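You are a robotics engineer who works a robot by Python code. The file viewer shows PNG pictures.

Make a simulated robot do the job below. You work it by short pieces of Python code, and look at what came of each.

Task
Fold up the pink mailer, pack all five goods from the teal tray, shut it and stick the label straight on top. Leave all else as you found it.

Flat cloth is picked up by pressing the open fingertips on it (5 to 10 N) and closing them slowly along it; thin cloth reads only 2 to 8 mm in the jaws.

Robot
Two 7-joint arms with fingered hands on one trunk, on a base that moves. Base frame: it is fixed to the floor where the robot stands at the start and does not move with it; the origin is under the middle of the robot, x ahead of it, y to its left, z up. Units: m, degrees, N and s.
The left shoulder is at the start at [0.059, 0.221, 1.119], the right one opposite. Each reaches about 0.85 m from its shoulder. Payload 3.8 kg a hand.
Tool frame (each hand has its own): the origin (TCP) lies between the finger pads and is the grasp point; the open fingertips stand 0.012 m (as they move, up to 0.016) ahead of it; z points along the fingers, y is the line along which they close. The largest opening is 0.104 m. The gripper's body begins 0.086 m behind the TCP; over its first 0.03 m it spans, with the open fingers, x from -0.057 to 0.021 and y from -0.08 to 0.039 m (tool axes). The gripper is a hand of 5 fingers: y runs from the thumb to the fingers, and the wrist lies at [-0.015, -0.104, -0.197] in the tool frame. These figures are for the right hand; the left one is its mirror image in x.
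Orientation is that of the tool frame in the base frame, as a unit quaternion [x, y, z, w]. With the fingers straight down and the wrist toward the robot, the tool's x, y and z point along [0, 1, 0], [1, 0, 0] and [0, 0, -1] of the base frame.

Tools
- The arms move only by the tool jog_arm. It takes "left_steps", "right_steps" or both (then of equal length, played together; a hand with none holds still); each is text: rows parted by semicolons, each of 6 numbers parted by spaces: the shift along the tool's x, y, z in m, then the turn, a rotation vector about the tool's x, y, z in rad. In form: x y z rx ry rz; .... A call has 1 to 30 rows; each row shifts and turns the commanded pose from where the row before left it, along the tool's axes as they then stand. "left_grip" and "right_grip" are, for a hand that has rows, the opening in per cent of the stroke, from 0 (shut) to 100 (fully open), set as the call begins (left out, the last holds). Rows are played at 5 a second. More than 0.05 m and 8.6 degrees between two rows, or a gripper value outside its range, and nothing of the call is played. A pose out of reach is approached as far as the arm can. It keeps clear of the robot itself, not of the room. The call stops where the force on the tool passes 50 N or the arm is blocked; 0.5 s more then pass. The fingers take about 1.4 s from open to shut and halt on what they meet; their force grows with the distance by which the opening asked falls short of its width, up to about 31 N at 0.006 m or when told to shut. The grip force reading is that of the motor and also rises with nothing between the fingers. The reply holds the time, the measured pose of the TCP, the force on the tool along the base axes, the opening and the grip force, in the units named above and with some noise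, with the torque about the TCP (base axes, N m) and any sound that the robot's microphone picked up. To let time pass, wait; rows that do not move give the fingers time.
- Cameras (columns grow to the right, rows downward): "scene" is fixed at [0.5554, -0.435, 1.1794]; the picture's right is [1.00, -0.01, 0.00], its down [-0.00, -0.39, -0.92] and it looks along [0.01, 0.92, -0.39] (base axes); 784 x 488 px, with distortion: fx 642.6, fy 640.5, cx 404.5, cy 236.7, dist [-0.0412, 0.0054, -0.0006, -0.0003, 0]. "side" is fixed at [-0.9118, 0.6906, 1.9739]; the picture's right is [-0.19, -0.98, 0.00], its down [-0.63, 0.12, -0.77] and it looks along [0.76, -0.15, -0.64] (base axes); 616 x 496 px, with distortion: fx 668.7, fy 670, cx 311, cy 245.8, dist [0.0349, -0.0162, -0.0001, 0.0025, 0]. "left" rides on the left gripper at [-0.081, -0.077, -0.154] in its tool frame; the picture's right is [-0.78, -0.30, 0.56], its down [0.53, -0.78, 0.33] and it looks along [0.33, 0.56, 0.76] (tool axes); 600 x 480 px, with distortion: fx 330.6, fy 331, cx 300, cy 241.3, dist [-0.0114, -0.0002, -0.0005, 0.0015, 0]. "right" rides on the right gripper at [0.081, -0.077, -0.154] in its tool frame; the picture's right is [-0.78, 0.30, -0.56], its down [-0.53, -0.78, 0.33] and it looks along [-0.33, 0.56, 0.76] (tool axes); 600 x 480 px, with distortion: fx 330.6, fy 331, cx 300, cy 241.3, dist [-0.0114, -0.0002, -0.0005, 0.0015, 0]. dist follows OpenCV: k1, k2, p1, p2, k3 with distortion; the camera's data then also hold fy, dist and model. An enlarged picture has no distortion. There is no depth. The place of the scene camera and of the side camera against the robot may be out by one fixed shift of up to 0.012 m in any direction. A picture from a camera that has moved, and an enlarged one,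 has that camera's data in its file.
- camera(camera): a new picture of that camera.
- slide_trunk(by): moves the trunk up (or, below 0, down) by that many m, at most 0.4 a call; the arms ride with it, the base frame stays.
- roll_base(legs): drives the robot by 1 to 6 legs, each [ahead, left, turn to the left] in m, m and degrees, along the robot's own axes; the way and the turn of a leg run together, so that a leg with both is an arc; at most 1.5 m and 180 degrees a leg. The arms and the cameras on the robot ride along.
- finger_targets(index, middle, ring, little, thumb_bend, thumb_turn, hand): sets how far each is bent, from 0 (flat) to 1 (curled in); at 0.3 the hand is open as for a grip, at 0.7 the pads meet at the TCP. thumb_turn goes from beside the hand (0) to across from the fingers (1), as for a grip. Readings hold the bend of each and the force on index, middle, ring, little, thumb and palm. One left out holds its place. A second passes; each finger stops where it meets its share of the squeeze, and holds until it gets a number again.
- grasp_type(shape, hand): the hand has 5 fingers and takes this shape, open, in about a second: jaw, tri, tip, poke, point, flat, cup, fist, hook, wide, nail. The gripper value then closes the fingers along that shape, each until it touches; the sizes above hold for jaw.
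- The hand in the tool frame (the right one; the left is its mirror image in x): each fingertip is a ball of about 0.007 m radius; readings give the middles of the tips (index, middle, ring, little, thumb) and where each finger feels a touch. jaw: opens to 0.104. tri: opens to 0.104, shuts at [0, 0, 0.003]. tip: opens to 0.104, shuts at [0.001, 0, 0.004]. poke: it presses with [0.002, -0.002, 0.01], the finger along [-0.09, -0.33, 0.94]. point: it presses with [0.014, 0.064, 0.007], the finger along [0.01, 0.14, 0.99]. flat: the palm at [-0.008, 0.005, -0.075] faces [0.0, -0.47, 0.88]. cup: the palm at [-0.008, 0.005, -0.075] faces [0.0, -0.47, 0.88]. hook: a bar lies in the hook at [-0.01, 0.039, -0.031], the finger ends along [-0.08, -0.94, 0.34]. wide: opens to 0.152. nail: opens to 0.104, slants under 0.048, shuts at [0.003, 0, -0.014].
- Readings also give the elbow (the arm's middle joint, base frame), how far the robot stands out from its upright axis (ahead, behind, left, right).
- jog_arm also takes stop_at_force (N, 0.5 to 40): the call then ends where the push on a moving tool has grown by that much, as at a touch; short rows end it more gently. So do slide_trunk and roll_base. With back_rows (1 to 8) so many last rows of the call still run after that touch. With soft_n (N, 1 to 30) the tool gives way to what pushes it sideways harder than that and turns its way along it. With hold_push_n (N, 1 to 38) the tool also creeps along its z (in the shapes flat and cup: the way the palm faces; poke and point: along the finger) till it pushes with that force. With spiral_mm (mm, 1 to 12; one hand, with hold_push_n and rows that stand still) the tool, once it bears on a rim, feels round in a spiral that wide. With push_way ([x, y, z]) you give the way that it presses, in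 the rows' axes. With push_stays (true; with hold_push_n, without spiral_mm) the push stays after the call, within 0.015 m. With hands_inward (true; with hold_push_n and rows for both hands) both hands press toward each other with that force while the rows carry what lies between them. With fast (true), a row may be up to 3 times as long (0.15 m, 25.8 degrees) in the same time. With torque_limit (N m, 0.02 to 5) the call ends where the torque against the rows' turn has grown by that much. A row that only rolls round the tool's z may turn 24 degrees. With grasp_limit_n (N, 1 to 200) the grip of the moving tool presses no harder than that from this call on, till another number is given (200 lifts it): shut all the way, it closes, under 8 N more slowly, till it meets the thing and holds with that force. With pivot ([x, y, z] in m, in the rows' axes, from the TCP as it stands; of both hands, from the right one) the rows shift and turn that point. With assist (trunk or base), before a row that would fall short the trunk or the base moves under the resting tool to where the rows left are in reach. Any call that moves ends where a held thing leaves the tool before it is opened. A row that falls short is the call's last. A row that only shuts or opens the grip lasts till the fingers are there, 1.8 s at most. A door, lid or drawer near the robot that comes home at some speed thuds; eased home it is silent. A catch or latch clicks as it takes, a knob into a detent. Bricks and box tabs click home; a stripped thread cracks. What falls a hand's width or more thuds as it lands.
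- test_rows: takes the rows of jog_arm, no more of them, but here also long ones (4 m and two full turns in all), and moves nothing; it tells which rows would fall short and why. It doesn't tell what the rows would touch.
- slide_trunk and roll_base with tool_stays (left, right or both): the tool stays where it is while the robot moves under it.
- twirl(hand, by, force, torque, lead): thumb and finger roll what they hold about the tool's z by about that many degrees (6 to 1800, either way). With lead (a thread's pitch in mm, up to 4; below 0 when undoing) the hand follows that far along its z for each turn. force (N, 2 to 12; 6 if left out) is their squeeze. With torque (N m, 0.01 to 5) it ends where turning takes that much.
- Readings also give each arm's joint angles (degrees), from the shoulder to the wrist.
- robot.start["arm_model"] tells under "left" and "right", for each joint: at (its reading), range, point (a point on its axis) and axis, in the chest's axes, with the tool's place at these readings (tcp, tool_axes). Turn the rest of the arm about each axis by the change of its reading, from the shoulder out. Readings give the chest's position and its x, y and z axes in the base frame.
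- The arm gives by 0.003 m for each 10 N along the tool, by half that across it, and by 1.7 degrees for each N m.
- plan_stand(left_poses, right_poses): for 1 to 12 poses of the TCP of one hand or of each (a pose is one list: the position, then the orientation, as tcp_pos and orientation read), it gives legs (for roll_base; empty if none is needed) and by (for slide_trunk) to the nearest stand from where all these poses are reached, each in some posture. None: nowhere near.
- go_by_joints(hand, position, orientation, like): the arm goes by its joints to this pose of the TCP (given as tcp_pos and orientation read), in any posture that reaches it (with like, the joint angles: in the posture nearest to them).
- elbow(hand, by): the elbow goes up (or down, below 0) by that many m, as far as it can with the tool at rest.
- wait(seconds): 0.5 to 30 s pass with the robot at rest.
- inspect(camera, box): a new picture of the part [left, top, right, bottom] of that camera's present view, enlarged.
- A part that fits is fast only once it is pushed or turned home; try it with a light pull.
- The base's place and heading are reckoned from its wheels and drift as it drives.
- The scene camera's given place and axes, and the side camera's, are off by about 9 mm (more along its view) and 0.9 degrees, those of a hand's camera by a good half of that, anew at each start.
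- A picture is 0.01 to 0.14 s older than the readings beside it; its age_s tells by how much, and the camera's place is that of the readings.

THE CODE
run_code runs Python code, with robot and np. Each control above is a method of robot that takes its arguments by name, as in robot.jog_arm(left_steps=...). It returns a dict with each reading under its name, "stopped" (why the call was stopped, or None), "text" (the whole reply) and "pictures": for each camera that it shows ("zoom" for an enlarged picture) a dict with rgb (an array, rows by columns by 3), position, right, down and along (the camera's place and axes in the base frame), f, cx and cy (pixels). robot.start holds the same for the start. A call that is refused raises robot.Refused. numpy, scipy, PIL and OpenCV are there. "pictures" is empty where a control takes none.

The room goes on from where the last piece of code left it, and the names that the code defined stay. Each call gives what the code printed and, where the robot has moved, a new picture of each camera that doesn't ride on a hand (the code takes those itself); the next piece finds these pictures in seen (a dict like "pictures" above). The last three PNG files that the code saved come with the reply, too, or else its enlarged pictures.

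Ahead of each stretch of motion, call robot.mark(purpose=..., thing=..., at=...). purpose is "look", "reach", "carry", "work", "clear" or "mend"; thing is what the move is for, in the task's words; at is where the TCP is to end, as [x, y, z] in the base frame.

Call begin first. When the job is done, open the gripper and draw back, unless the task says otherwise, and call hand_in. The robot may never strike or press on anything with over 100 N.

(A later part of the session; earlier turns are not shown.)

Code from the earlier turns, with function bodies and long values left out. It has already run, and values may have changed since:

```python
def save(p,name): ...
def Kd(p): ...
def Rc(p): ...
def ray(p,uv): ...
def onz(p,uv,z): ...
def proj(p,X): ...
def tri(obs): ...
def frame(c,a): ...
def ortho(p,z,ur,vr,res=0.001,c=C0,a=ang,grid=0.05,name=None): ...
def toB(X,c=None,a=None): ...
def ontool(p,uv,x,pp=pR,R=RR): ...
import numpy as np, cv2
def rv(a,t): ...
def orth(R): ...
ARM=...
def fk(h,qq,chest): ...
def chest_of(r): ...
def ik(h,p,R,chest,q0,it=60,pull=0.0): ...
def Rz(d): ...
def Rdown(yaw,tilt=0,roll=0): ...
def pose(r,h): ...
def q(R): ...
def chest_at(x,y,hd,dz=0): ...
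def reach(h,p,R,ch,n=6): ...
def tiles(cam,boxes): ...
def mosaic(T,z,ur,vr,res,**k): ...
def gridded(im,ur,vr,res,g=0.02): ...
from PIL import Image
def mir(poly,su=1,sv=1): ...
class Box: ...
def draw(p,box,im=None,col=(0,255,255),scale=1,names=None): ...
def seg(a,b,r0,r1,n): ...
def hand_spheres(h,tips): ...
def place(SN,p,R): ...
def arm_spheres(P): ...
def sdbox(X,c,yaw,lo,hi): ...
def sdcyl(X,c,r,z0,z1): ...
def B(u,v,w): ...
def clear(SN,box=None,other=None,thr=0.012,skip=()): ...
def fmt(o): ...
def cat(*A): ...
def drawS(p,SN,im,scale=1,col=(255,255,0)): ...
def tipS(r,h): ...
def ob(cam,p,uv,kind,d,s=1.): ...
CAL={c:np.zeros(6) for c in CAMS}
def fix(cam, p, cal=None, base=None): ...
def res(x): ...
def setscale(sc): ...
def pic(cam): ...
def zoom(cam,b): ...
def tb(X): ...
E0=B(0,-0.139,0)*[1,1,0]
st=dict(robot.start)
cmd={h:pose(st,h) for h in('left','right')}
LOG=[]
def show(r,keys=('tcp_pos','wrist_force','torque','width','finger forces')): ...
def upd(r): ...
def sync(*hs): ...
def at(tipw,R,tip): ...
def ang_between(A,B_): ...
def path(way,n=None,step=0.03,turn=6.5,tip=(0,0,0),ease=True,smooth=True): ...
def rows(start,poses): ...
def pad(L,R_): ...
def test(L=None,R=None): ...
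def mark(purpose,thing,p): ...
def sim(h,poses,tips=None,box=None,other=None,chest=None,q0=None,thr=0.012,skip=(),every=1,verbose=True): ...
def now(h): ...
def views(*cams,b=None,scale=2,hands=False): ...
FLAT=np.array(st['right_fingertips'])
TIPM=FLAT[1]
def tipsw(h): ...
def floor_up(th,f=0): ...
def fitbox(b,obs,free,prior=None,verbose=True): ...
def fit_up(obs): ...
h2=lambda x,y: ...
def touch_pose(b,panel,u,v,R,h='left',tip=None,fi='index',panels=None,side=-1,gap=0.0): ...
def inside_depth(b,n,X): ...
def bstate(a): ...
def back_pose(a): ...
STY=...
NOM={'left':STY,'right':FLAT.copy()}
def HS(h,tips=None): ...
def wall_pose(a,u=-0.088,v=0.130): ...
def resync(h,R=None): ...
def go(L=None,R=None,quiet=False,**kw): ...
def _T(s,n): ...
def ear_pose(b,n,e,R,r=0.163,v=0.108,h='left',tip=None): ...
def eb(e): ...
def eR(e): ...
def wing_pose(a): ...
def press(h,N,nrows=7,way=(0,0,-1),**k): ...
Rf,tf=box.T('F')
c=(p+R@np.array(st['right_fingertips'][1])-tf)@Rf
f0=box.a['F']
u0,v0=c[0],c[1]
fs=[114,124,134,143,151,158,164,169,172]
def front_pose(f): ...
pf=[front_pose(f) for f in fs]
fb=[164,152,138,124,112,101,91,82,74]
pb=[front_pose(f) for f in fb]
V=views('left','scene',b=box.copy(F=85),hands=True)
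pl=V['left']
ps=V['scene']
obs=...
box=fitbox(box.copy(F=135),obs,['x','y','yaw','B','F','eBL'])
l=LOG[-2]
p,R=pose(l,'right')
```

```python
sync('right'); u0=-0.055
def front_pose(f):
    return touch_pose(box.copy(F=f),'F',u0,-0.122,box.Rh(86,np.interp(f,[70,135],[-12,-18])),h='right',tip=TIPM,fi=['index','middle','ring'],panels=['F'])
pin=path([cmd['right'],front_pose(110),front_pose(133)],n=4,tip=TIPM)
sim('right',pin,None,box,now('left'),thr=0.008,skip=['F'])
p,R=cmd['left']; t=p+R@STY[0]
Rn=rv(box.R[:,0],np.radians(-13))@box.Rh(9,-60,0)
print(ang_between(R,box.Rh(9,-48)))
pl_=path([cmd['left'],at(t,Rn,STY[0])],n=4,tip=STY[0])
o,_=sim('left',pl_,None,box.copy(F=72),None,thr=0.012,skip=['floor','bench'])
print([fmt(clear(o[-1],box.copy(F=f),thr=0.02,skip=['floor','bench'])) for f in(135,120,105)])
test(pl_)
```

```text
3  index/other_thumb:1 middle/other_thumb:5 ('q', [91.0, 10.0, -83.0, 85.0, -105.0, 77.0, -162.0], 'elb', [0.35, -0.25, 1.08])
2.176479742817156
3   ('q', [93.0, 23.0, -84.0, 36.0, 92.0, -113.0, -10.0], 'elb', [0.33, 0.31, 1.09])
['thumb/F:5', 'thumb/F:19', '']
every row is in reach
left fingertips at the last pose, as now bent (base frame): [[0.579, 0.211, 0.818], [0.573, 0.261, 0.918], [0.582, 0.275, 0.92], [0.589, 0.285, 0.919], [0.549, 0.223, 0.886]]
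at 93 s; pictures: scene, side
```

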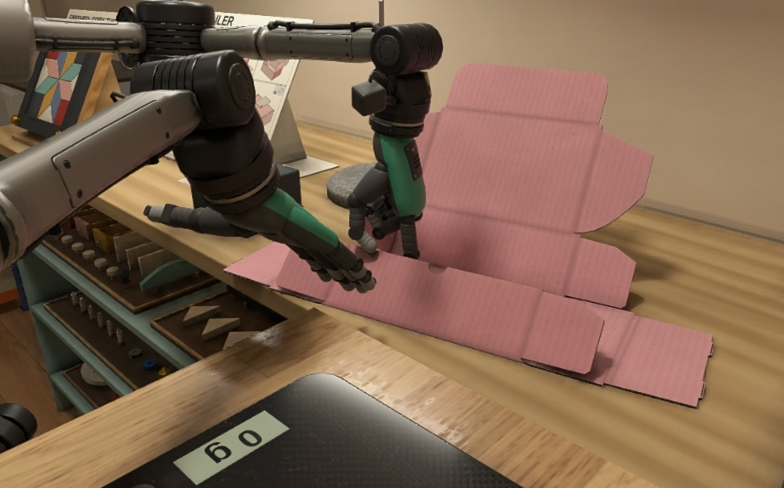

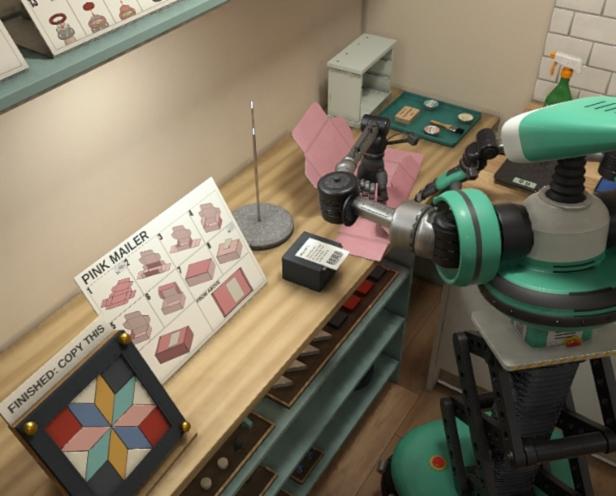

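```python
V=views('scene','side','right',b=box,hands=True)
for k,v in st.items():
    if k not in('arm_model','text','pictures'): print(k,v)
```

```text
stopped None
t 93.3
left_tcp_pos [0.5024, 0.251, 0.8789]
left_orientation [0.746, 0.539, -0.227, -0.318]
left_wrist_force [-3.5, 4.0, 13.1]
left_torque [-0.26, -0.88, 0.24]
left_width 0.0598
left_grip_force 7.2
left_shape fingers
left_bend [0.0, 1.0, 1.0, 1.0, 0.92, 0.78]
left_finger forces [12.7, 0.0, 0.0, 0.0, 2.1, 0.0]
left_fingertips [[-0.0121, 0.0994, -0.0269], [0.0099, -0.0067, -0.0572], [0.0253, -0.01, -0.0625], [0.037, -0.0101, -0.0665], [-0.0259, 0.0253, -0.0285]]
left_joint angles [89.7, 44.0, -79.9, 79.1, 84.7, -100.4, 16.2]
left_elbow [0.2859, 0.4033, 1.0844]
right_tcp_pos [0.4439, 0.0508, 0.8781]
right_orientation [0.28, 0.953, -0.107, -0.031]
right_wrist_force [0.7, -0.4, -0.6]
right_torque [0.0, 0.0, -0.01]
right_width 0.1592
right_grip_force 0.0
right_shape fingers
right_bend [0.0, 0.0, 0.0, 0.0, 0.23, 0.04]
right_finger forces [0.0, 0.0, 0.0, 0.1, 0.0, 0.0]
right_fingertips [[0.013, 0.0975, -0.0251], [-0.0104, 0.106, -0.0192], [-0.0333, 0.0978, -0.024], [-0.0539, 0.0761, -0.0375], [0.1079, -0.036, -0.0841]]
right_joint angles [88.1, 25.2, -82.1, 104.4, -108.4, 72.8, -158.1]
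right_elbow [0.3324, -0.3181, 1.069]
trunk travel left (down, up) [-0.2, 0.256]
robot x, y, heading [-0.0022, -0.002, -0.1]
stands out [0.628, 0.383, 0.474, 0.379]
chest position [0.0174, 0.0001, 1.1276]
chest axes [[0.9857, 0.0, -0.1688], [0.0, 1.0, 0.0], [0.1688, 0.0, 0.9857]]
left_mean force [2.4, 2.92, 11.11]
right_mean force [-7.98, -11.09, 15.5]
left joints allow a turn about the tool's z of [60.0, -100.0]
right joints allow a turn about the tool's z of [150.0, -10.0]
left_still pressing with 13
left_touch [[-0.0125, 0.1033, -0.0262], None, None, None, [-0.0239, 0.0318, -0.0223]]
right_touch [None, [-0.0103, 0.1192, -0.0282], None, None, None]
right_still pressing with 22
at 93 s; pictures: v_scene.png, v_side.png, v_right.png
```

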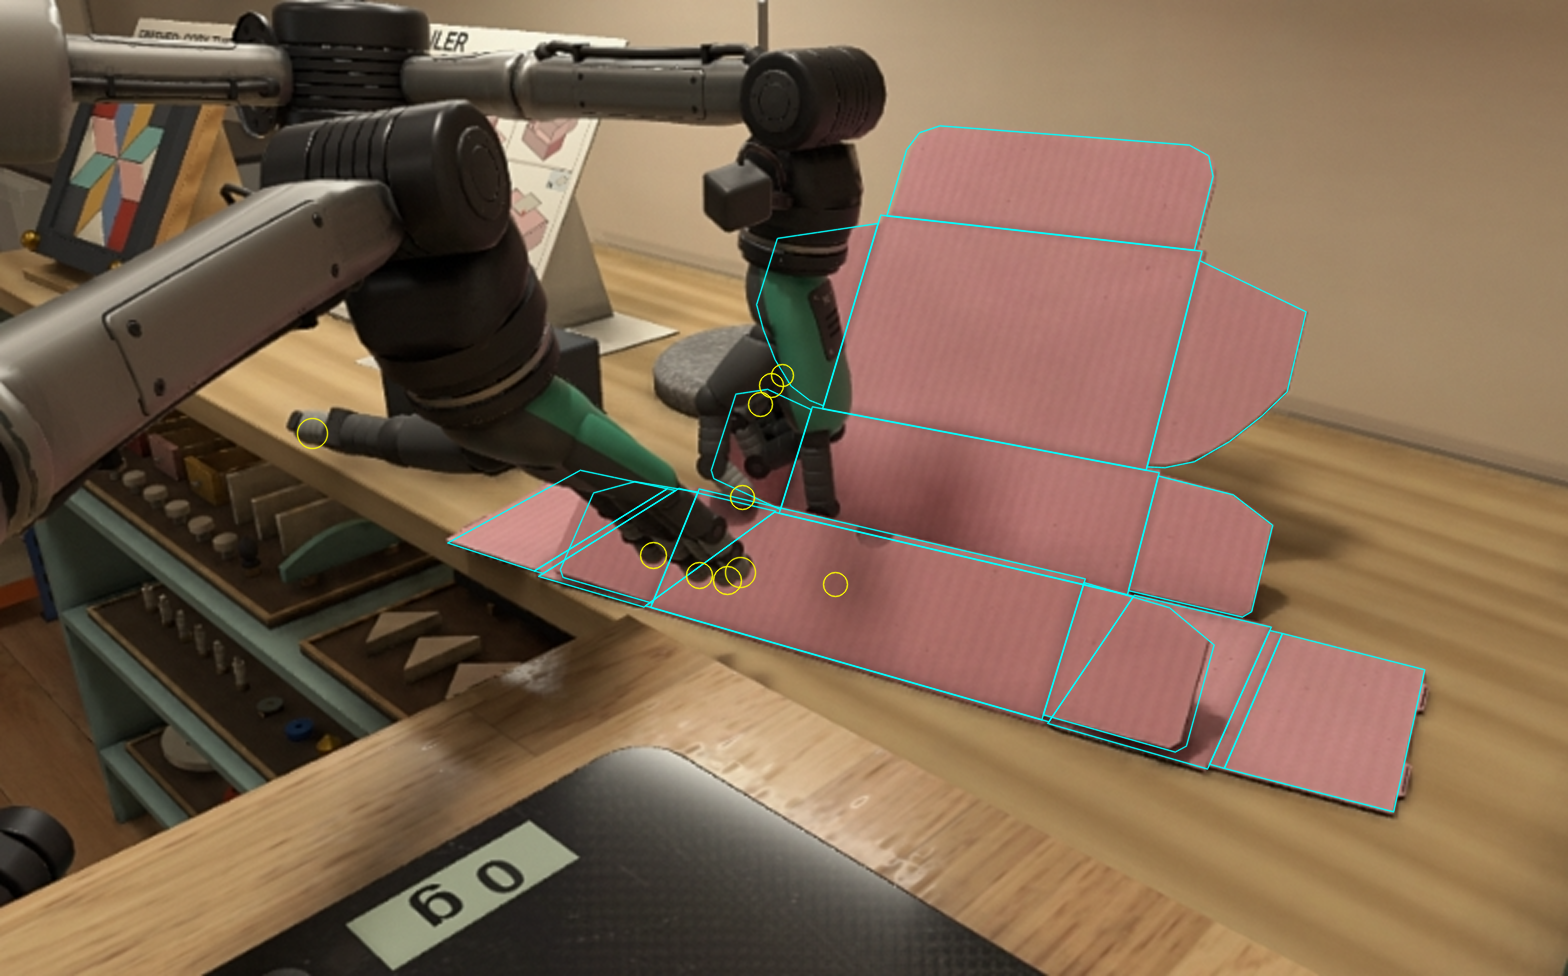

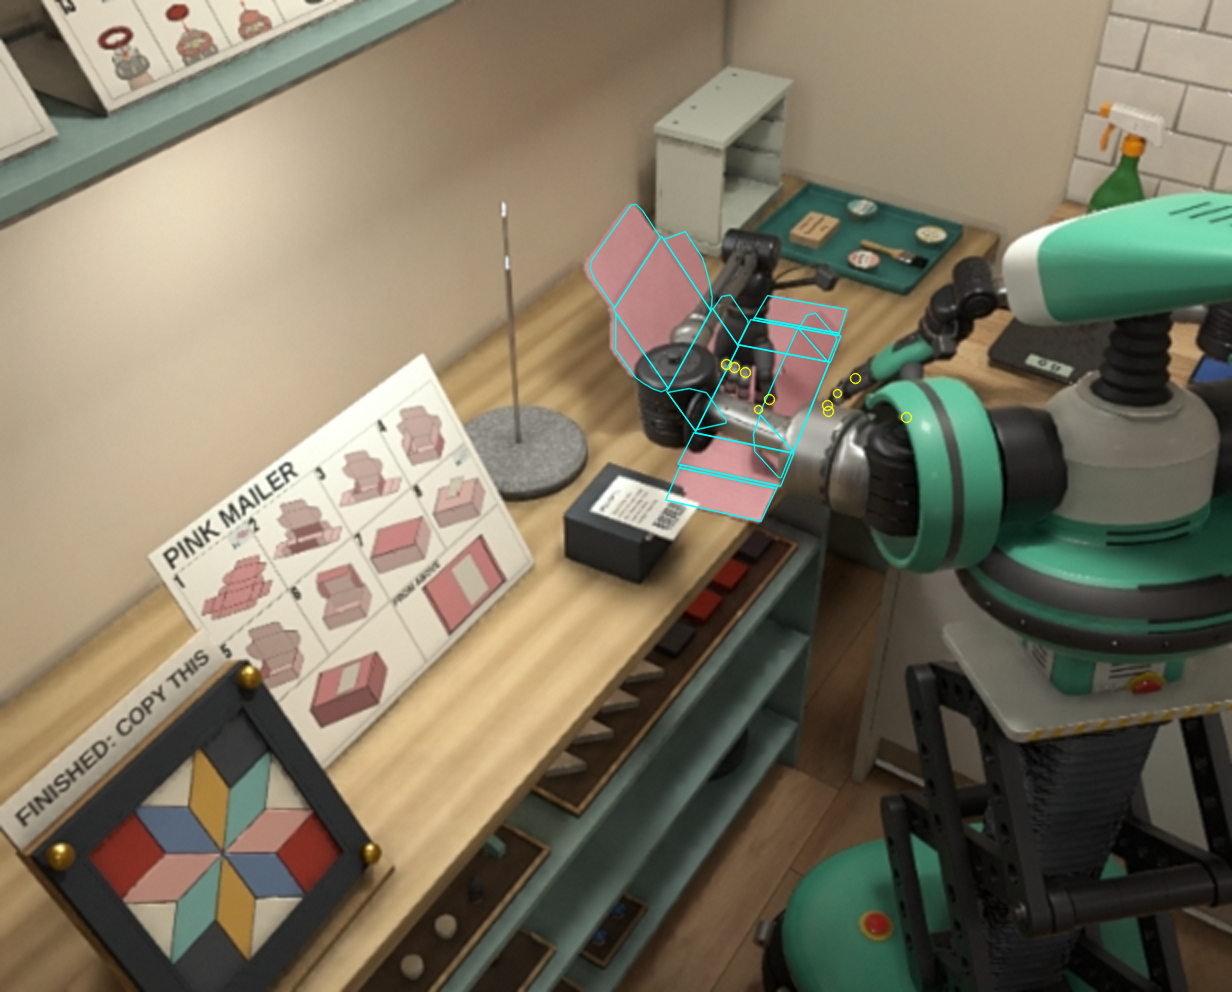

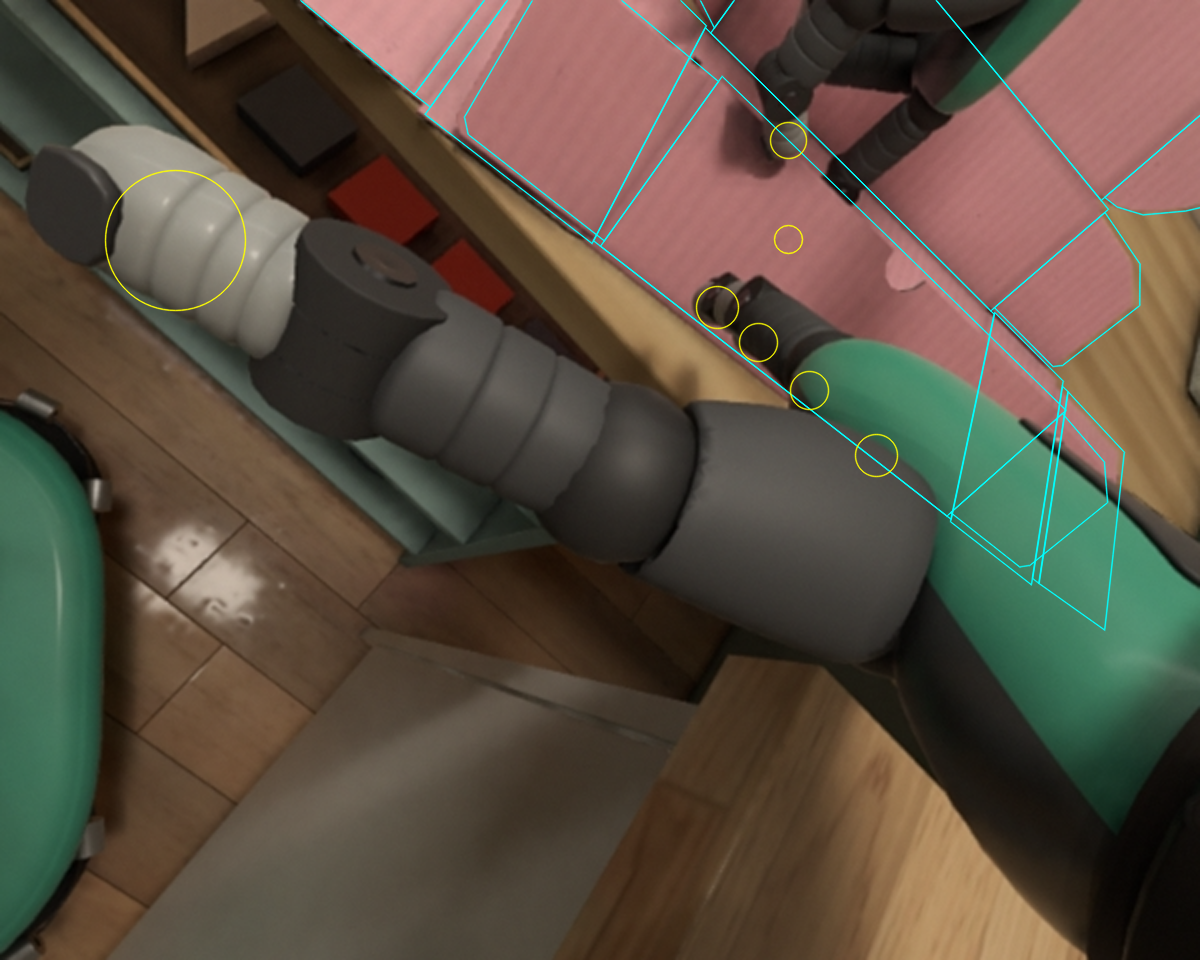

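```python
import inspect as _i
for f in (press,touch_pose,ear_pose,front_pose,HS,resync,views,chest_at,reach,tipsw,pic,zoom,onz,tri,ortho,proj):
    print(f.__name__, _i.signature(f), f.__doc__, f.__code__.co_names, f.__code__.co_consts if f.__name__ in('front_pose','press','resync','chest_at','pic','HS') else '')
print(box.c,box.yaw,box.a)
print(len(pin),len(pl_))
for p,R in pin: print(box.inv(p+R@TIPM).round(4))
for p,R in pl_: print(box.inv(p+R@np.array(STY[0])).round(4))
print(STY,FLAT,TIPM,NOM)
print(CAL)
for h in ('left','right'): print(h,np.degrees(ARM[h]['rng']).round(0).tolist())
```

```text
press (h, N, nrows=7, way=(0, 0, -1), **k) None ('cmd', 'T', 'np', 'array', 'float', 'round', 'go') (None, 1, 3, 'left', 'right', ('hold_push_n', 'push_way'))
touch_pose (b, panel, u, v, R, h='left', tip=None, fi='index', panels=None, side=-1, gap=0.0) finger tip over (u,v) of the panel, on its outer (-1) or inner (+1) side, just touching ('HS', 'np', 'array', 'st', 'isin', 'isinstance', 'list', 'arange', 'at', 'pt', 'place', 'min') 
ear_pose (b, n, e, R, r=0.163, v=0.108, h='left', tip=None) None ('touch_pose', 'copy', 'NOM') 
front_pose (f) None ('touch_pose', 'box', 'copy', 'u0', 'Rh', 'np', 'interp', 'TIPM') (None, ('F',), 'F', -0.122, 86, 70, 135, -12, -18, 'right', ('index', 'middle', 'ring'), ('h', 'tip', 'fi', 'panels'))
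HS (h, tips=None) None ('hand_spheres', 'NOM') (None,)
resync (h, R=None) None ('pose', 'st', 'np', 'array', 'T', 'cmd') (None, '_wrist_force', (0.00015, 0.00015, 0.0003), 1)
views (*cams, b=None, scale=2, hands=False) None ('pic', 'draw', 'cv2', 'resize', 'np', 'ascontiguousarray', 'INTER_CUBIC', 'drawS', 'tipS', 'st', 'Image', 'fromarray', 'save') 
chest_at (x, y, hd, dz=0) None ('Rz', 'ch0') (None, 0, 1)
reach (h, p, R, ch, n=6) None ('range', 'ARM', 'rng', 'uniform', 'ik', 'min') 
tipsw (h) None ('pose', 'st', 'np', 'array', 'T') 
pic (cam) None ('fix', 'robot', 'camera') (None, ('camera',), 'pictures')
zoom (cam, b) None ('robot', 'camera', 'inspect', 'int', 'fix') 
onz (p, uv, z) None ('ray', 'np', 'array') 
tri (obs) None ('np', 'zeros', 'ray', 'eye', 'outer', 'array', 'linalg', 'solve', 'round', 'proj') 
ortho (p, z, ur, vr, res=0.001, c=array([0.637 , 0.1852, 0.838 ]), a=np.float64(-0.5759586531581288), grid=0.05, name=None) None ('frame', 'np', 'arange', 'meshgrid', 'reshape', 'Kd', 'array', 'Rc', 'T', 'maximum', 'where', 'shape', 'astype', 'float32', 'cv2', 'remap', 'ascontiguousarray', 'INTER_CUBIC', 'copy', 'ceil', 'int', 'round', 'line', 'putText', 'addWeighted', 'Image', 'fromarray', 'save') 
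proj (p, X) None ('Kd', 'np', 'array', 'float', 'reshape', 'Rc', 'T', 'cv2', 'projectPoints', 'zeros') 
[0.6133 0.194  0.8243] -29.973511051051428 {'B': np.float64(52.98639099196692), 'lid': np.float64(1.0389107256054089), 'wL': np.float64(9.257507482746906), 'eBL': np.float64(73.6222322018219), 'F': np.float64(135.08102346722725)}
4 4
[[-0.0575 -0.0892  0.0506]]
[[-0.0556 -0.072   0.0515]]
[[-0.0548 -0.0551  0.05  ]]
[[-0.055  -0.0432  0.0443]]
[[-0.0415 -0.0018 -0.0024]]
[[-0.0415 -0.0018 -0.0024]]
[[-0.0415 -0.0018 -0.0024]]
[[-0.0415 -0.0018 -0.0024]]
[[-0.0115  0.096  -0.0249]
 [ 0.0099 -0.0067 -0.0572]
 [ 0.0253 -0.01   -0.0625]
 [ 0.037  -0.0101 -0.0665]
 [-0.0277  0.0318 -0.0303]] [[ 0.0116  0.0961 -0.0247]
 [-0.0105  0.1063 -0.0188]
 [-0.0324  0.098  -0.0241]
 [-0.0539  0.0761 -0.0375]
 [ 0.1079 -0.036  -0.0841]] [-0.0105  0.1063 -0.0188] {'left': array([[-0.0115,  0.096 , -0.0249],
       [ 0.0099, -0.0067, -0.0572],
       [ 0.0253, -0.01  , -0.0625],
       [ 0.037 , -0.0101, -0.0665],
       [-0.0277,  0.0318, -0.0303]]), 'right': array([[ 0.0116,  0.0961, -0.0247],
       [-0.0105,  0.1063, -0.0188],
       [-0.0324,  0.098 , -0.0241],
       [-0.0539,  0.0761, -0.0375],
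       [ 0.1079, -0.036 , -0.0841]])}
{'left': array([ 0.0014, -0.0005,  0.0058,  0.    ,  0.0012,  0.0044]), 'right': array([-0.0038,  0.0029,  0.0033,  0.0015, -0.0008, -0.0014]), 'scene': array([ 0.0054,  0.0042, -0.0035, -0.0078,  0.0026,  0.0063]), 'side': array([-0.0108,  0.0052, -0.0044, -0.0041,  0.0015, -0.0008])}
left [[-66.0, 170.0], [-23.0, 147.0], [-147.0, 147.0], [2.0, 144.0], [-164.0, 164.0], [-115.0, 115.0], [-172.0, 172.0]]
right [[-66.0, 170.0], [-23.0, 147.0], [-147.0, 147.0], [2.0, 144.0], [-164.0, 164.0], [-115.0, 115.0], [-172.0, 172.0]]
at 93 s; pictures: none, as the robot has not moved
```

```python
print(u0); u0=-0.040
print('L now',box.inv(tipsw('left')).round(4)); print('R now',box.inv(tipsw('right')).round(4))
pin=path([cmd['right'],front_pose(133)],tip=TIPM,step=0.02)
Ln=now('left')
sim('right',pin,box=box,other=Ln,thr=0.008)
Ls=[place(HS('left'),p,R) for p,R in pl_]
for f in (135,130,120,110,100,90,80,70):
    b=box.copy(F=f); print(f,'L:',fmt(clear(Ls[-1],b,thr=0.012,skip=('bench','floor'))),'| R:',fmt(clear(place(HS('right'),*front_pose(f)),b,Ls[-1],thr=0.008)))
ch=chest_of(st)
for h in('left','right'):
    P=fk(h,np.radians(st[h+'_joint angles']),ch)[2]; print(h,box.inv(P).round(3).tolist(),np.linalg.norm(P[3]-P[1]),np.linalg.norm(P[5]-P[3]))
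```

```text
-0.055
L now [[-0.0355  0.0001  0.0017]
 [-0.0907  0.0108  0.0992]
 [-0.0923  0.0262  0.1053]
 [-0.0919  0.0382  0.1082]
 [-0.082  -0.0238  0.0561]]
R now [[-0.0833 -0.1075  0.0567]
 [-0.0596 -0.1017  0.0491]
 [-0.0371 -0.1097  0.0556]
 [-0.0174 -0.1289  0.0736]
 [-0.1838 -0.2199  0.1437]]
3  middle/F:2 index/other_thumb:5 ('q', [91.0, 11.0, -82.0, 83.0, -104.0, 76.0, -164.0], 'elb', [0.35, -0.25, 1.08])
135 L: thumb/F:5 | R: middle/F:0
130 L: thumb/F:8 | R: middle/F:0
120 L:  | R: middle/F:0
110 L:  | R: middle/F:0
100 L:  | R: middle/F:0
90 L:  | R: middle/F:0 index/F:7
80 L:  | R: middle/F:0 index/F:6 ring/F:7
70 L:  | R: middle/F:0 index/F:4 ring/F:6
left [[-0.461, -0.314, 0.297], [-0.496, -0.255, 0.297], [-0.472, -0.171, 0.286], [-0.389, 0.017, 0.262], [-0.283, 0.038, 0.261], [-0.06, 0.021, 0.268], [-0.069, 0.019, 0.213]] 0.2934868243287115 0.32932469254364954
right [[-0.309, -0.578, 0.297], [-0.275, -0.638, 0.297], [-0.189, -0.631, 0.281], [0.01, -0.587, 0.245], [0.005, -0.478, 0.25], [-0.064, -0.267, 0.271], [-0.062, -0.244, 0.221]] 0.29355547927242476 0.3293286713337165
at 93 s; pictures: none, as the robot has not moved
```

```python
JAWR=np.array([[0.006,0.059,0.003],[-0.011,0.059,0.004],[-0.028,0.06,0],[-0.043,0.057,-0.019],[0,-0.06,0.002]])
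SHUTR=np.array([[0.006,0.007,0.004],[-0.011,0.007,0.004],[-0.027,0.008,0],[-0.042,0.01,-0.012],[0,-0.008,0.003]])
def jaw(h,o=1.0):
    T=SHUTR+(JAWR-SHUTR)*o; T[:,2]+=0.004*4*o*(1-o)
    return T*([1,1,1] if h=='right' else [-1,1,1])
def flap_grip(b,g,u,e,back=0.0,tw=0):
    R,t=b.T('flap'); U,E,N=R[:,0],R[:,1],-R[:,2]
    z=np.cos(np.radians(g))*U-np.sin(np.radians(g))*E
    Rt=np.array([np.cross(N,z),N,z]).T
    return b.pt('flap',u,0.0708+e,-0.0015)-back*z,Rt
def simq(h,poses,tips,**k):
    S=hand_spheres(h,tips); ch=k.pop('chest',None) or chest_of(st); qq=k.pop('q0',None)
    qq=np.radians(st[h+'_joint angles']) if qq is None else qq
    bx=k.get('box'); other=k.get('other'); out=[]
    for i,(p,R) in enumerate(poses):
        qq,e,P=ik(h,p,R,ch,qq); SN=cat(place(S,p,R),arm_spheres(P)); out.append(SN)
        if i%k.get('every',1) and i<len(poses)-1: continue
        b=bx[min(i,len(bx)-1)] if isinstance(bx,list) else bx; o=other[min(i,len(other)-1)] if isinstance(other,list) else other
        c=clear(SN,b,o,k.get('thr',0.012),k.get('skip',()))
        if k.get('verbose',True) and (c or e>1e-3 or i==len(poses)-1): print('  ',i,'IKERR %d'%(e*1000) if e>1e-3 else '',fmt(c),('q',np.degrees(qq).round(0).tolist(),'elb',box.inv(P[3])[0].round(2).tolist()) if i==len(poses)-1 else '')
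    return out,qq
b0=box.copy(F=72)
for g,u,e in((20,-0.06,0.245),(40,-0.055,0.24),(60,-0.04,0.24),(80,0,0.24)):
    print('g',g)
    w=[pl_[-1],(pl_[-1][0]+[0,0,0.1],pl_[-1][1]),flap_grip(b0,g,u,e,0.09),flap_grip(b0,g,u,e)]
    ps=path(w); o,qq=simq('left',ps,jaw('left',0.5),box=b0,every=100,thr=0.04)
    for Bv in (90,):
        b1=b0.copy(B=Bv); o,qq=simq('left',path([ps[-1],flap_grip(b1,g,u,e)]),jaw('left',0.03),box=b1,every=100,q0=qq,skip=('flap','lid'))
        print('   wrist',box.inv(fk('left',qq,ch)[2][5:]).round(3).tolist())
```

```text
g 20
   0  ring/eBL:21 middle/eBL:24 little/eBL:28 index/eBL:34 little/B:38 
   32  thumb/flap:21 index/flap:23 middle/flap:24 little/lid:25 little/flap:25 ring/flap:25 ring/lid:26 palm/wL:26 little/wL:27 palm/flap:28 middle/lid:30 palm/lid:37 thumb/lid:37 ring/wL:40 ('q', [129.0, 75.0, -124.0, 89.0, 89.0, -30.0, 122.0], 'elb', [-0.55, 0.03, 0.33])
   6   ('q', [133.0, 79.0, -125.0, 128.0, 18.0, -55.0, 163.0], 'elb', [-0.57, 0.03, 0.33])
   wrist [[-0.25, -0.036, 0.296], [-0.209, -0.003, 0.282]]
g 40
   0  ring/eBL:21 middle/eBL:24 little/eBL:28 index/eBL:33 little/B:38 
   29  thumb/flap:19 index/flap:22 palm/flap:22 middle/flap:25 little/flap:25 little/lid:25 ring/flap:26 ring/lid:26 middle/lid:27 little/wL:30 thumb/lid:33 index/lid:35 ('q', [131.0, 63.0, -128.0, 73.0, 113.0, -47.0, 93.0], 'elb', [-0.5, 0.03, 0.36])
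   6   ('q', [153.0, 66.0, -139.0, 121.0, 47.0, -60.0, 144.0], 'elb', [-0.54, 0.02, 0.39])
   wrist [[-0.216, -0.037, 0.353], [-0.182, -0.004, 0.326]]
g 60
   0  ring/eBL:21 middle/eBL:24 little/eBL:28 index/eBL:34 little/B:38 
   26  palm/flap:16 little/flap:17 thumb/flap:21 ring/flap:22 index/flap:24 middle/flap:25 ring/lid:27 middle/lid:28 little/lid:29 thumb/lid:32 index/lid:33 little/wL:39 ('q', [130.0, 39.0, -145.0, 44.0, 143.0, -64.0, 66.0], 'elb', [-0.39, 0.0, 0.39])
   6   ('q', [158.0, 44.0, -145.0, 106.0, 76.0, -61.0, 127.0], 'elb', [-0.47, -0.02, 0.47])
   wrist [[-0.152, -0.038, 0.401], [-0.13, -0.004, 0.364]]
g 80
   0  ring/eBL:21 middle/eBL:24 little/eBL:28 index/eBL:34 little/B:38 
   23 IKERR 47 little/flap:18 palm/flap:20 thumb/flap:22 index/flap:24 middle/flap:24 ring/flap:25 middle/lid:29 ring/lid:31 index/lid:31 thumb/lid:32 little/lid:38 ('q', [121.0, 26.0, -145.0, 26.0, 144.0, -78.0, 56.0], 'elb', [-0.3, -0.04, 0.34])
   0 IKERR 29  
   6 IKERR 80  ('q', [117.0, -3.0, -145.0, 4.0, 117.0, -91.0, 66.0], 'elb', [-0.23, -0.14, 0.36])
   wrist [[0.044, 0.005, 0.461], [0.042, 0.035, 0.414]]
at 93 s; pictures: none, as the robot has not moved
```

```python
seenb=set()
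for r in [robot.start]+LOG:
    for h in('left','right'):
        b=r.get(h+'_bend'); T=r.get(h+'_fingertips')
        if T is None: continue
        T=np.array(T)*([1,1,1] if h=='right' else [-1,1,1]); key=(str(b),r.get(h+'_shape'),round(r.get(h+'_width'),2))
        if key in seenb: continue
        seenb.add(key); print(h[0],r.get('t'),r.get(h+'_shape'),b,T[[0,1,4]].round(4).tolist(),r.get(h+'_finger forces'))
```

```text
l 0.0 jaw [0.3, 0.3, 0.3, 0.3, 0.3, 0.97] [[0.0062, 0.0579, 0.0025], [-0.0106, 0.0593, 0.0037], [0.0002, -0.0591, 0.0018]] [0.0, 0.0, 0.0, 0.0, 0.0, 0.0]
r 1.3 fingers [0.16, 0.04, 0.0, 0.1, 0.24, 0.62] [[0.0098, 0.0769, -0.0056], [-0.0105, 0.1009, -0.0157], [0.0578, -0.0674, -0.0155]] [0.1, 0.0, 0.0, 0.0, 0.1, 0.1]
r 5.2 fingers [0.0, 0.0, 0.0, 0.0, 0.24, 0.02] [[0.0116, 0.0961, -0.0247], [-0.0105, 0.1063, -0.0188], [0.1079, -0.036, -0.0841]] [0.0, 0.0, 0.1, 0.0, 0.1, 0.1]
l 6.8 jaw [0.3, 0.31, 0.3, 0.3, 0.29, 0.97] [[0.0062, 0.0579, 0.0025], [-0.0112, 0.0582, 0.0028], [-0.0004, -0.0607, 0.0011]] [0.1, 10.7, 0.0, 0.0, 1.1, 0.0]
r 6.8 fingers [0.0, 0.0, 0.0, 0.0, 0.23, 0.02] [[0.0116, 0.0961, -0.0247], [-0.0105, 0.1063, -0.0188], [0.1079, -0.036, -0.0841]] [0.0, 0.0, 0.1, 0.0, 0.1, 0.0]
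l 9.3 jaw [0.3, 0.29, 0.3, 0.3, 0.38, 0.97] [[0.0062, 0.0579, 0.0025], [-0.0113, 0.0603, 0.0041], [-0.0001, -0.0566, 0.0015]] [0.1, 9.9, 0.0, 0.0, 2.8, 0.0]
r 9.3 fingers [0.0, 0.0, 0.0, 0.0, 0.23, 0.03] [[0.0118, 0.0978, -0.0272], [-0.0099, 0.1063, -0.0189], [0.1079, -0.036, -0.0841]] [1.6, 0.1, 0.1, 0.0, 0.1, 0.1]
l 15.4 jaw [0.3, 0.3, 0.3, 0.3, 0.38, 0.97] [[0.0062, 0.0579, 0.0025], [-0.0114, 0.0587, 0.0037], [0.0003, -0.0567, 0.0012]] [0.0, 8.0, 0.1, 0.1, 4.2, 0.0]
r 15.4 fingers [0.01, 0.0, 0.0, 0.0, 0.23, 0.03] [[0.0106, 0.0951, -0.0233], [-0.0093, 0.1087, -0.0226], [0.1079, -0.036, -0.0841]] [0.1, 1.4, 0.0, 0.0, 0.1, 0.1]
l 16.8 jaw [0.3, 0.3, 0.3, 0.3, 0.37, 0.97] [[0.0062, 0.0579, 0.0025], [-0.0114, 0.0587, 0.0037], [0.0006, -0.056, 0.0023]] [0.0, 9.3, 0.1, 0.0, 4.8, 0.0]
r 24.5 fingers [0.0, 0.01, 0.0, 0.0, 0.23, 0.03] [[0.0119, 0.0971, -0.0246], [-0.0099, 0.1069, -0.0197], [0.1079, -0.036, -0.0841]] [0.1, 0.1, 0.0, 0.1, 0.0, 0.0]
l 29.0 point [0.25, 0.99, 0.96, 0.96, 0.96, 0.58] [[0.0143, 0.0683, -0.0022], [-0.0099, -0.0077, -0.0557], [0.0186, 0.0328, -0.026]] [0.0, 0.0, 0.0, 0.0, 0.1, 0.1]
l 31.0 fingers [0.0, 1.0, 1.0, 1.0, 1.0, 0.79] [[0.0115, 0.096, -0.0249], [-0.0099, -0.0067, -0.0572], [0.0277, 0.0318, -0.0303]] [0.0, 0.0, 0.0, 0.1, 0.0, 0.1]
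l 46.0 fingers [0.01, 1.0, 1.0, 1.0, 1.0, 0.79] [[0.0194, 0.0933, -0.0211], [-0.0099, -0.0067, -0.0572], [0.0277, 0.0318, -0.0303]] [2.6, 0.1, 0.0, 0.0, 0.0, 0.0]
l 48.1 fingers [0.0, 1.0, 1.0, 1.0, 1.0, 0.79] [[0.0106, 0.1026, -0.0326], [-0.0099, -0.0067, -0.0572], [0.0277, 0.0318, -0.0303]] [1.6, 0.0, 0.1, 0.0, 0.0, 0.0]
l 49.7 fingers [0.0, 1.0, 1.0, 1.0, 0.94, 0.79] [[0.0225, 0.103, -0.0347], [-0.0099, -0.0067, -0.0572], [0.0261, 0.0285, -0.0291]] [1.7, 0.0, 0.0, 0.0, 0.1, 0.0]
l 50.8 fingers [0.0, 1.0, 1.0, 1.0, 0.99, 0.81] [[0.0137, 0.0965, -0.0262], [-0.0099, -0.0067, -0.0572], [0.0228, 0.0305, -0.0302]] [1.4, 0.0, 0.0, 0.0, 0.1, 0.1]
l 51.9 fingers [0.03, 1.0, 1.0, 1.0, 0.95, 0.8] [[0.0086, 0.0923, -0.0219], [-0.0099, -0.0067, -0.0572], [0.0253, 0.0289, -0.0288]] [1.0, 0.0, 0.0, 0.0, 0.2, 0.0]
l 54.3 fingers [0.0, 1.0, 1.0, 1.0, 1.0, 0.78] [[0.005, 0.1027, -0.0348], [-0.0099, -0.0067, -0.0572], [0.0273, 0.0319, -0.0298]] [2.6, 0.0, 0.0, 0.0, 0.1, 0.0]
l 56.7 fingers [0.01, 1.0, 1.0, 1.0, 1.0, 0.78] [[0.0122, 0.0963, -0.0242], [-0.0099, -0.0067, -0.0572], [0.0284, 0.0321, -0.0295]] [0.0, 0.0, 0.0, 0.0, 0.0, 0.1]
l 65.1 fingers [0.0, 1.0, 1.0, 1.0, 1.0, 0.78] [[0.0241, 0.095, -0.0254], [-0.0099, -0.0067, -0.0572], [0.0284, 0.0321, -0.0295]] [4.4, 0.0, 0.0, 0.0, 0.1, 0.0]
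r 65.1 fingers [0.0, 0.0, 0.0, 0.0, 0.23, 0.04] [[0.0119, 0.0969, -0.025], [-0.011, 0.112, -0.026], [0.1079, -0.036, -0.0841]] [0.6, 6.5, 4.4, 0.0, 0.0, 0.0]
l 85.4 fingers [0.02, 1.0, 1.0, 1.0, 1.0, 0.78] [[0.0127, 0.0962, -0.0246], [-0.0099, -0.0067, -0.0572], [0.0284, 0.0321, -0.0295]] [16.8, 0.2, 0.0, 0.1, 0.1, 0.1]
l 87.9 fingers [0.04, 1.0, 1.0, 1.0, 1.0, 0.78] [[0.0134, 0.0919, -0.0209], [-0.0099, -0.0067, -0.0572], [0.0284, 0.0321, -0.0295]] [12.6, 0.0, 0.1, 0.1, 0.0, 0.0]
l 93.3 fingers [0.0, 1.0, 1.0, 1.0, 0.92, 0.78] [[0.0121, 0.0994, -0.0269], [-0.0099, -0.0067, -0.0572], [0.0259, 0.0253, -0.0285]] [12.7, 0.0, 0.0, 0.0, 2.1, 0.0]
at 93 s; pictures: none, as the robot has not moved
```

```python
pe=path([front_pose(133),front_pose(115),front_pose(100),front_pose(85),front_pose(68)],n=9,tip=TIPM)
mark('work','pink mailer front wall',pe[-1][0])
L=[cmd['left']]*3+list(pl_); Rr=list(pin)+[pin[-1]]*3
r=go(L,Rr)
print(st['left_bend'],box.inv(tipsw('left')[[0,4]]).round(4),box.inv(tipsw('right')[:3]).round(4))
V=views('scene','right',b=box,hands=False)
```

```text
t 95.1 stopped: stopped in row 7 (left hand): the held thing left the tool; the commanded pose is now the measured one
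  left {'tcp_pos': [0.5193, 0.2602, 0.8901], 'wrist_force': [1.0, 0.5, 1.7], 'torque': [-0.07, -0.15, 0.1], 'width': 0.0645, 'finger forces': [1.8, 0.0, 0.0, 0.0, 0.0, 0.1]}
  right {'tcp_pos': [0.4907, 0.0941, 0.8838], 'wrist_force': [0.4, -0.5, 0.9], 'torque': [0.05, -0.08, -0.07], 'width': 0.1593, 'finger forces': [0.1, 1.7, 0.0, 0.1, 0.0, 0.0]}
  + left_touch [[-0.0075, 0.1064, -0.0295], None, None, None, None]
  + right_touch [None, [-0.0072, 0.118, -0.0245], None, None, None]
  + left joints allow a turn about the tool's z of [40.0, -90.0]
  + right joints allow a turn about the tool's z of [100.0, 0.0]
  + stopped in row 7 (left hand) the held thing left the tool; the commanded pose is now the measured one
  err left [-4.2 -2.4 -0.6] 9.8 elbow [0.3133, 0.3668, 1.083] [90.6, 35.5, -78.7, 59.2, 89.5, -107.5, 3.1]
  err right [2.1 0.3 0.6] 0.3 elbow [0.3468, -0.2465, 1.0818] [91.2, 11.0, -82.3, 83.4, -104.4, 76.4, -163.7]
[0.0, 1.0, 1.0, 1.0, 0.92, 0.7] [[-0.026   0.0086  0.0053]
 [-0.0663 -0.0151  0.0692]] [[-0.0617 -0.0466  0.0537]
 [-0.0355 -0.0374  0.0497]
 [-0.0155 -0.0501  0.0525]]
at 96 s; pictures: scene, side, v_scene.png, v_right.png
```

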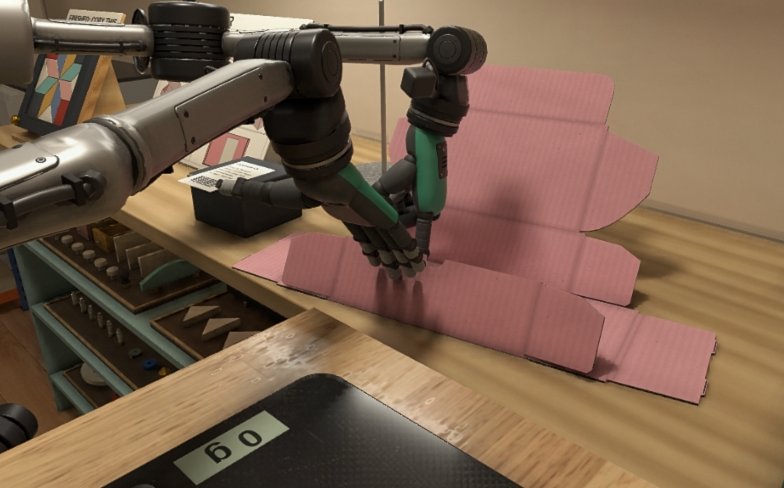

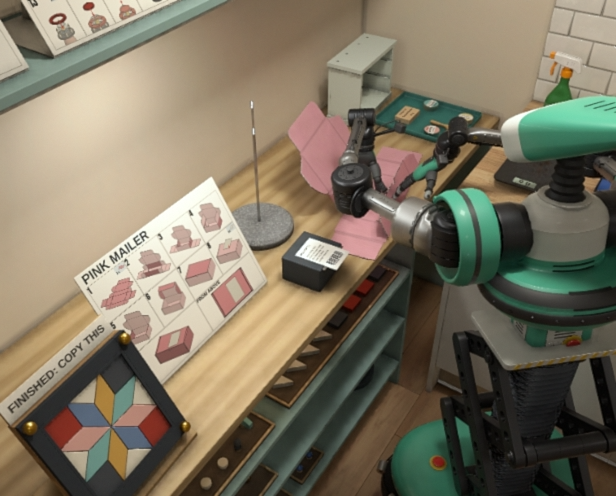

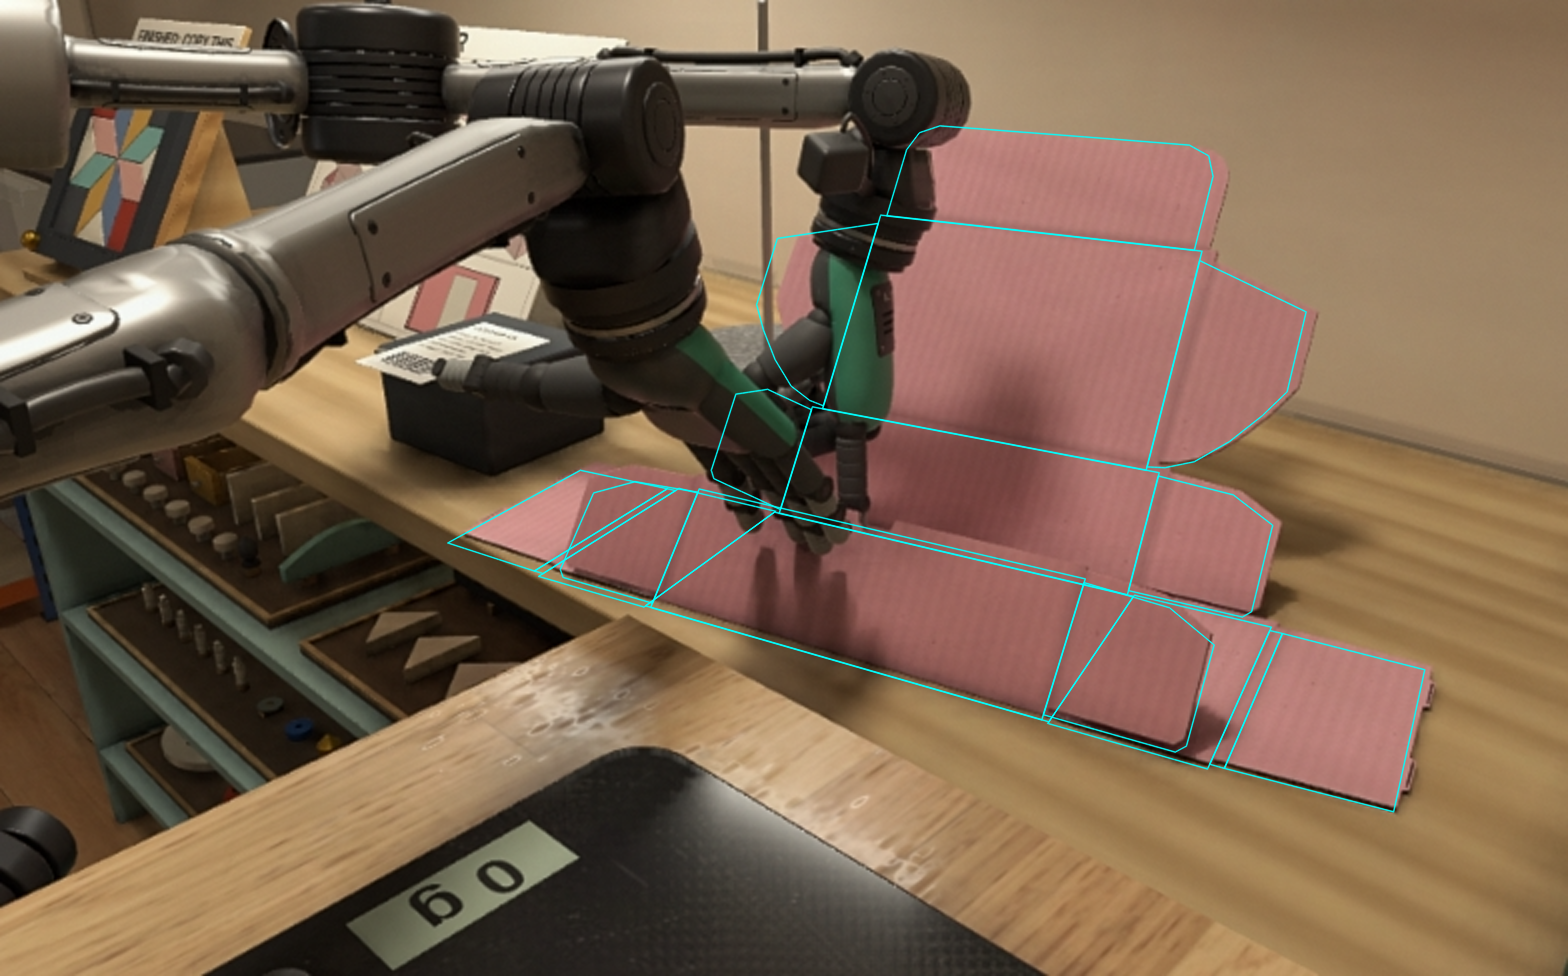

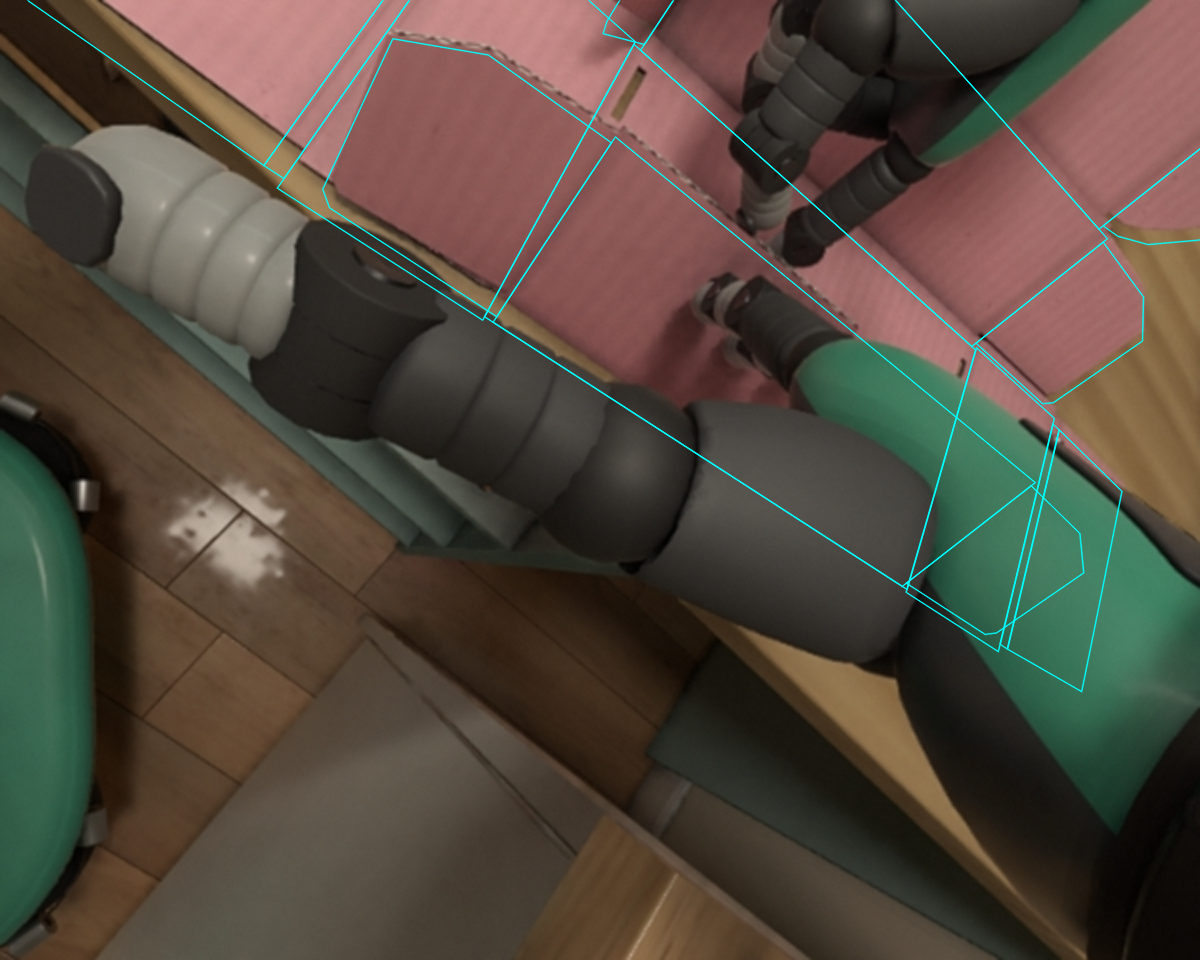

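```python
sc,rc=V['scene'],V['right']
obs=[(rc,h2(393,34),'eFL',(-179,-125)),(rc,h2(490,48),'eFL',(-155,-137.5)),(sc,h2(1396,807),'iR',(267.5,-64)),(sc,h2(1431,667),'iR',(267.5,64)),(sc,h2(467,537),'iL',(-267.5,-64)),(sc,h2(1318,314),'wR',(170,249)),(sc,h2(1281,523),'eBR',(179,125)),(sc,h2(1203,640),'eFR',(179,-125))]
box=fitbox(box,obs,['x','y','yaw','F','B'])
p,R=pose(st,'left'); SL=place(hand_spheres('left',st['left_fingertips']),p,R)
for f in (130,125,120,115,110,100,90): print(f,fmt(clear(SL,box.copy(F=f),thr=0.015,skip=('bench','floor'))))
print(box.inv(tipsw('left')[[0,4]]).round(4), np.round(box.R.T@R,2), np.round(box.R.T@pl_[-1][1],2))
cv=draw(sc,box,scale=2); Image.fromarray(cv).save('v_scene.png')
```

```text
fit [0.6194 0.2004 0.8243] -31.24 [0. 0. 0.] {'B': 51.6, 'lid': 1.0, 'wL': 9.3, 'eBL': 73.6, 'F': 109.9} res mm [-1.4 -2.  -1.1  1.3 -0.4  0.7  0.5  0.9 -1.5 -2.2  0.2 -0.2  0.6  0.5  3.7 -1.9]
130 thumb/F:4
125 thumb/F:2
120 thumb/F:3
115 thumb/F:8
110 thumb/F:13
100 
90 
[[-0.028  -0.0006  0.0053]
 [-0.0678 -0.0252  0.0692]] [[-0.19  0.6  -0.77]
 [ 0.97  0.   -0.24]
 [-0.14 -0.8  -0.59]] [[-0.18  0.5  -0.85]
 [ 0.96 -0.11 -0.26]
 [-0.22 -0.86 -0.46]]
at 96 s; pictures: v_scene.png
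```

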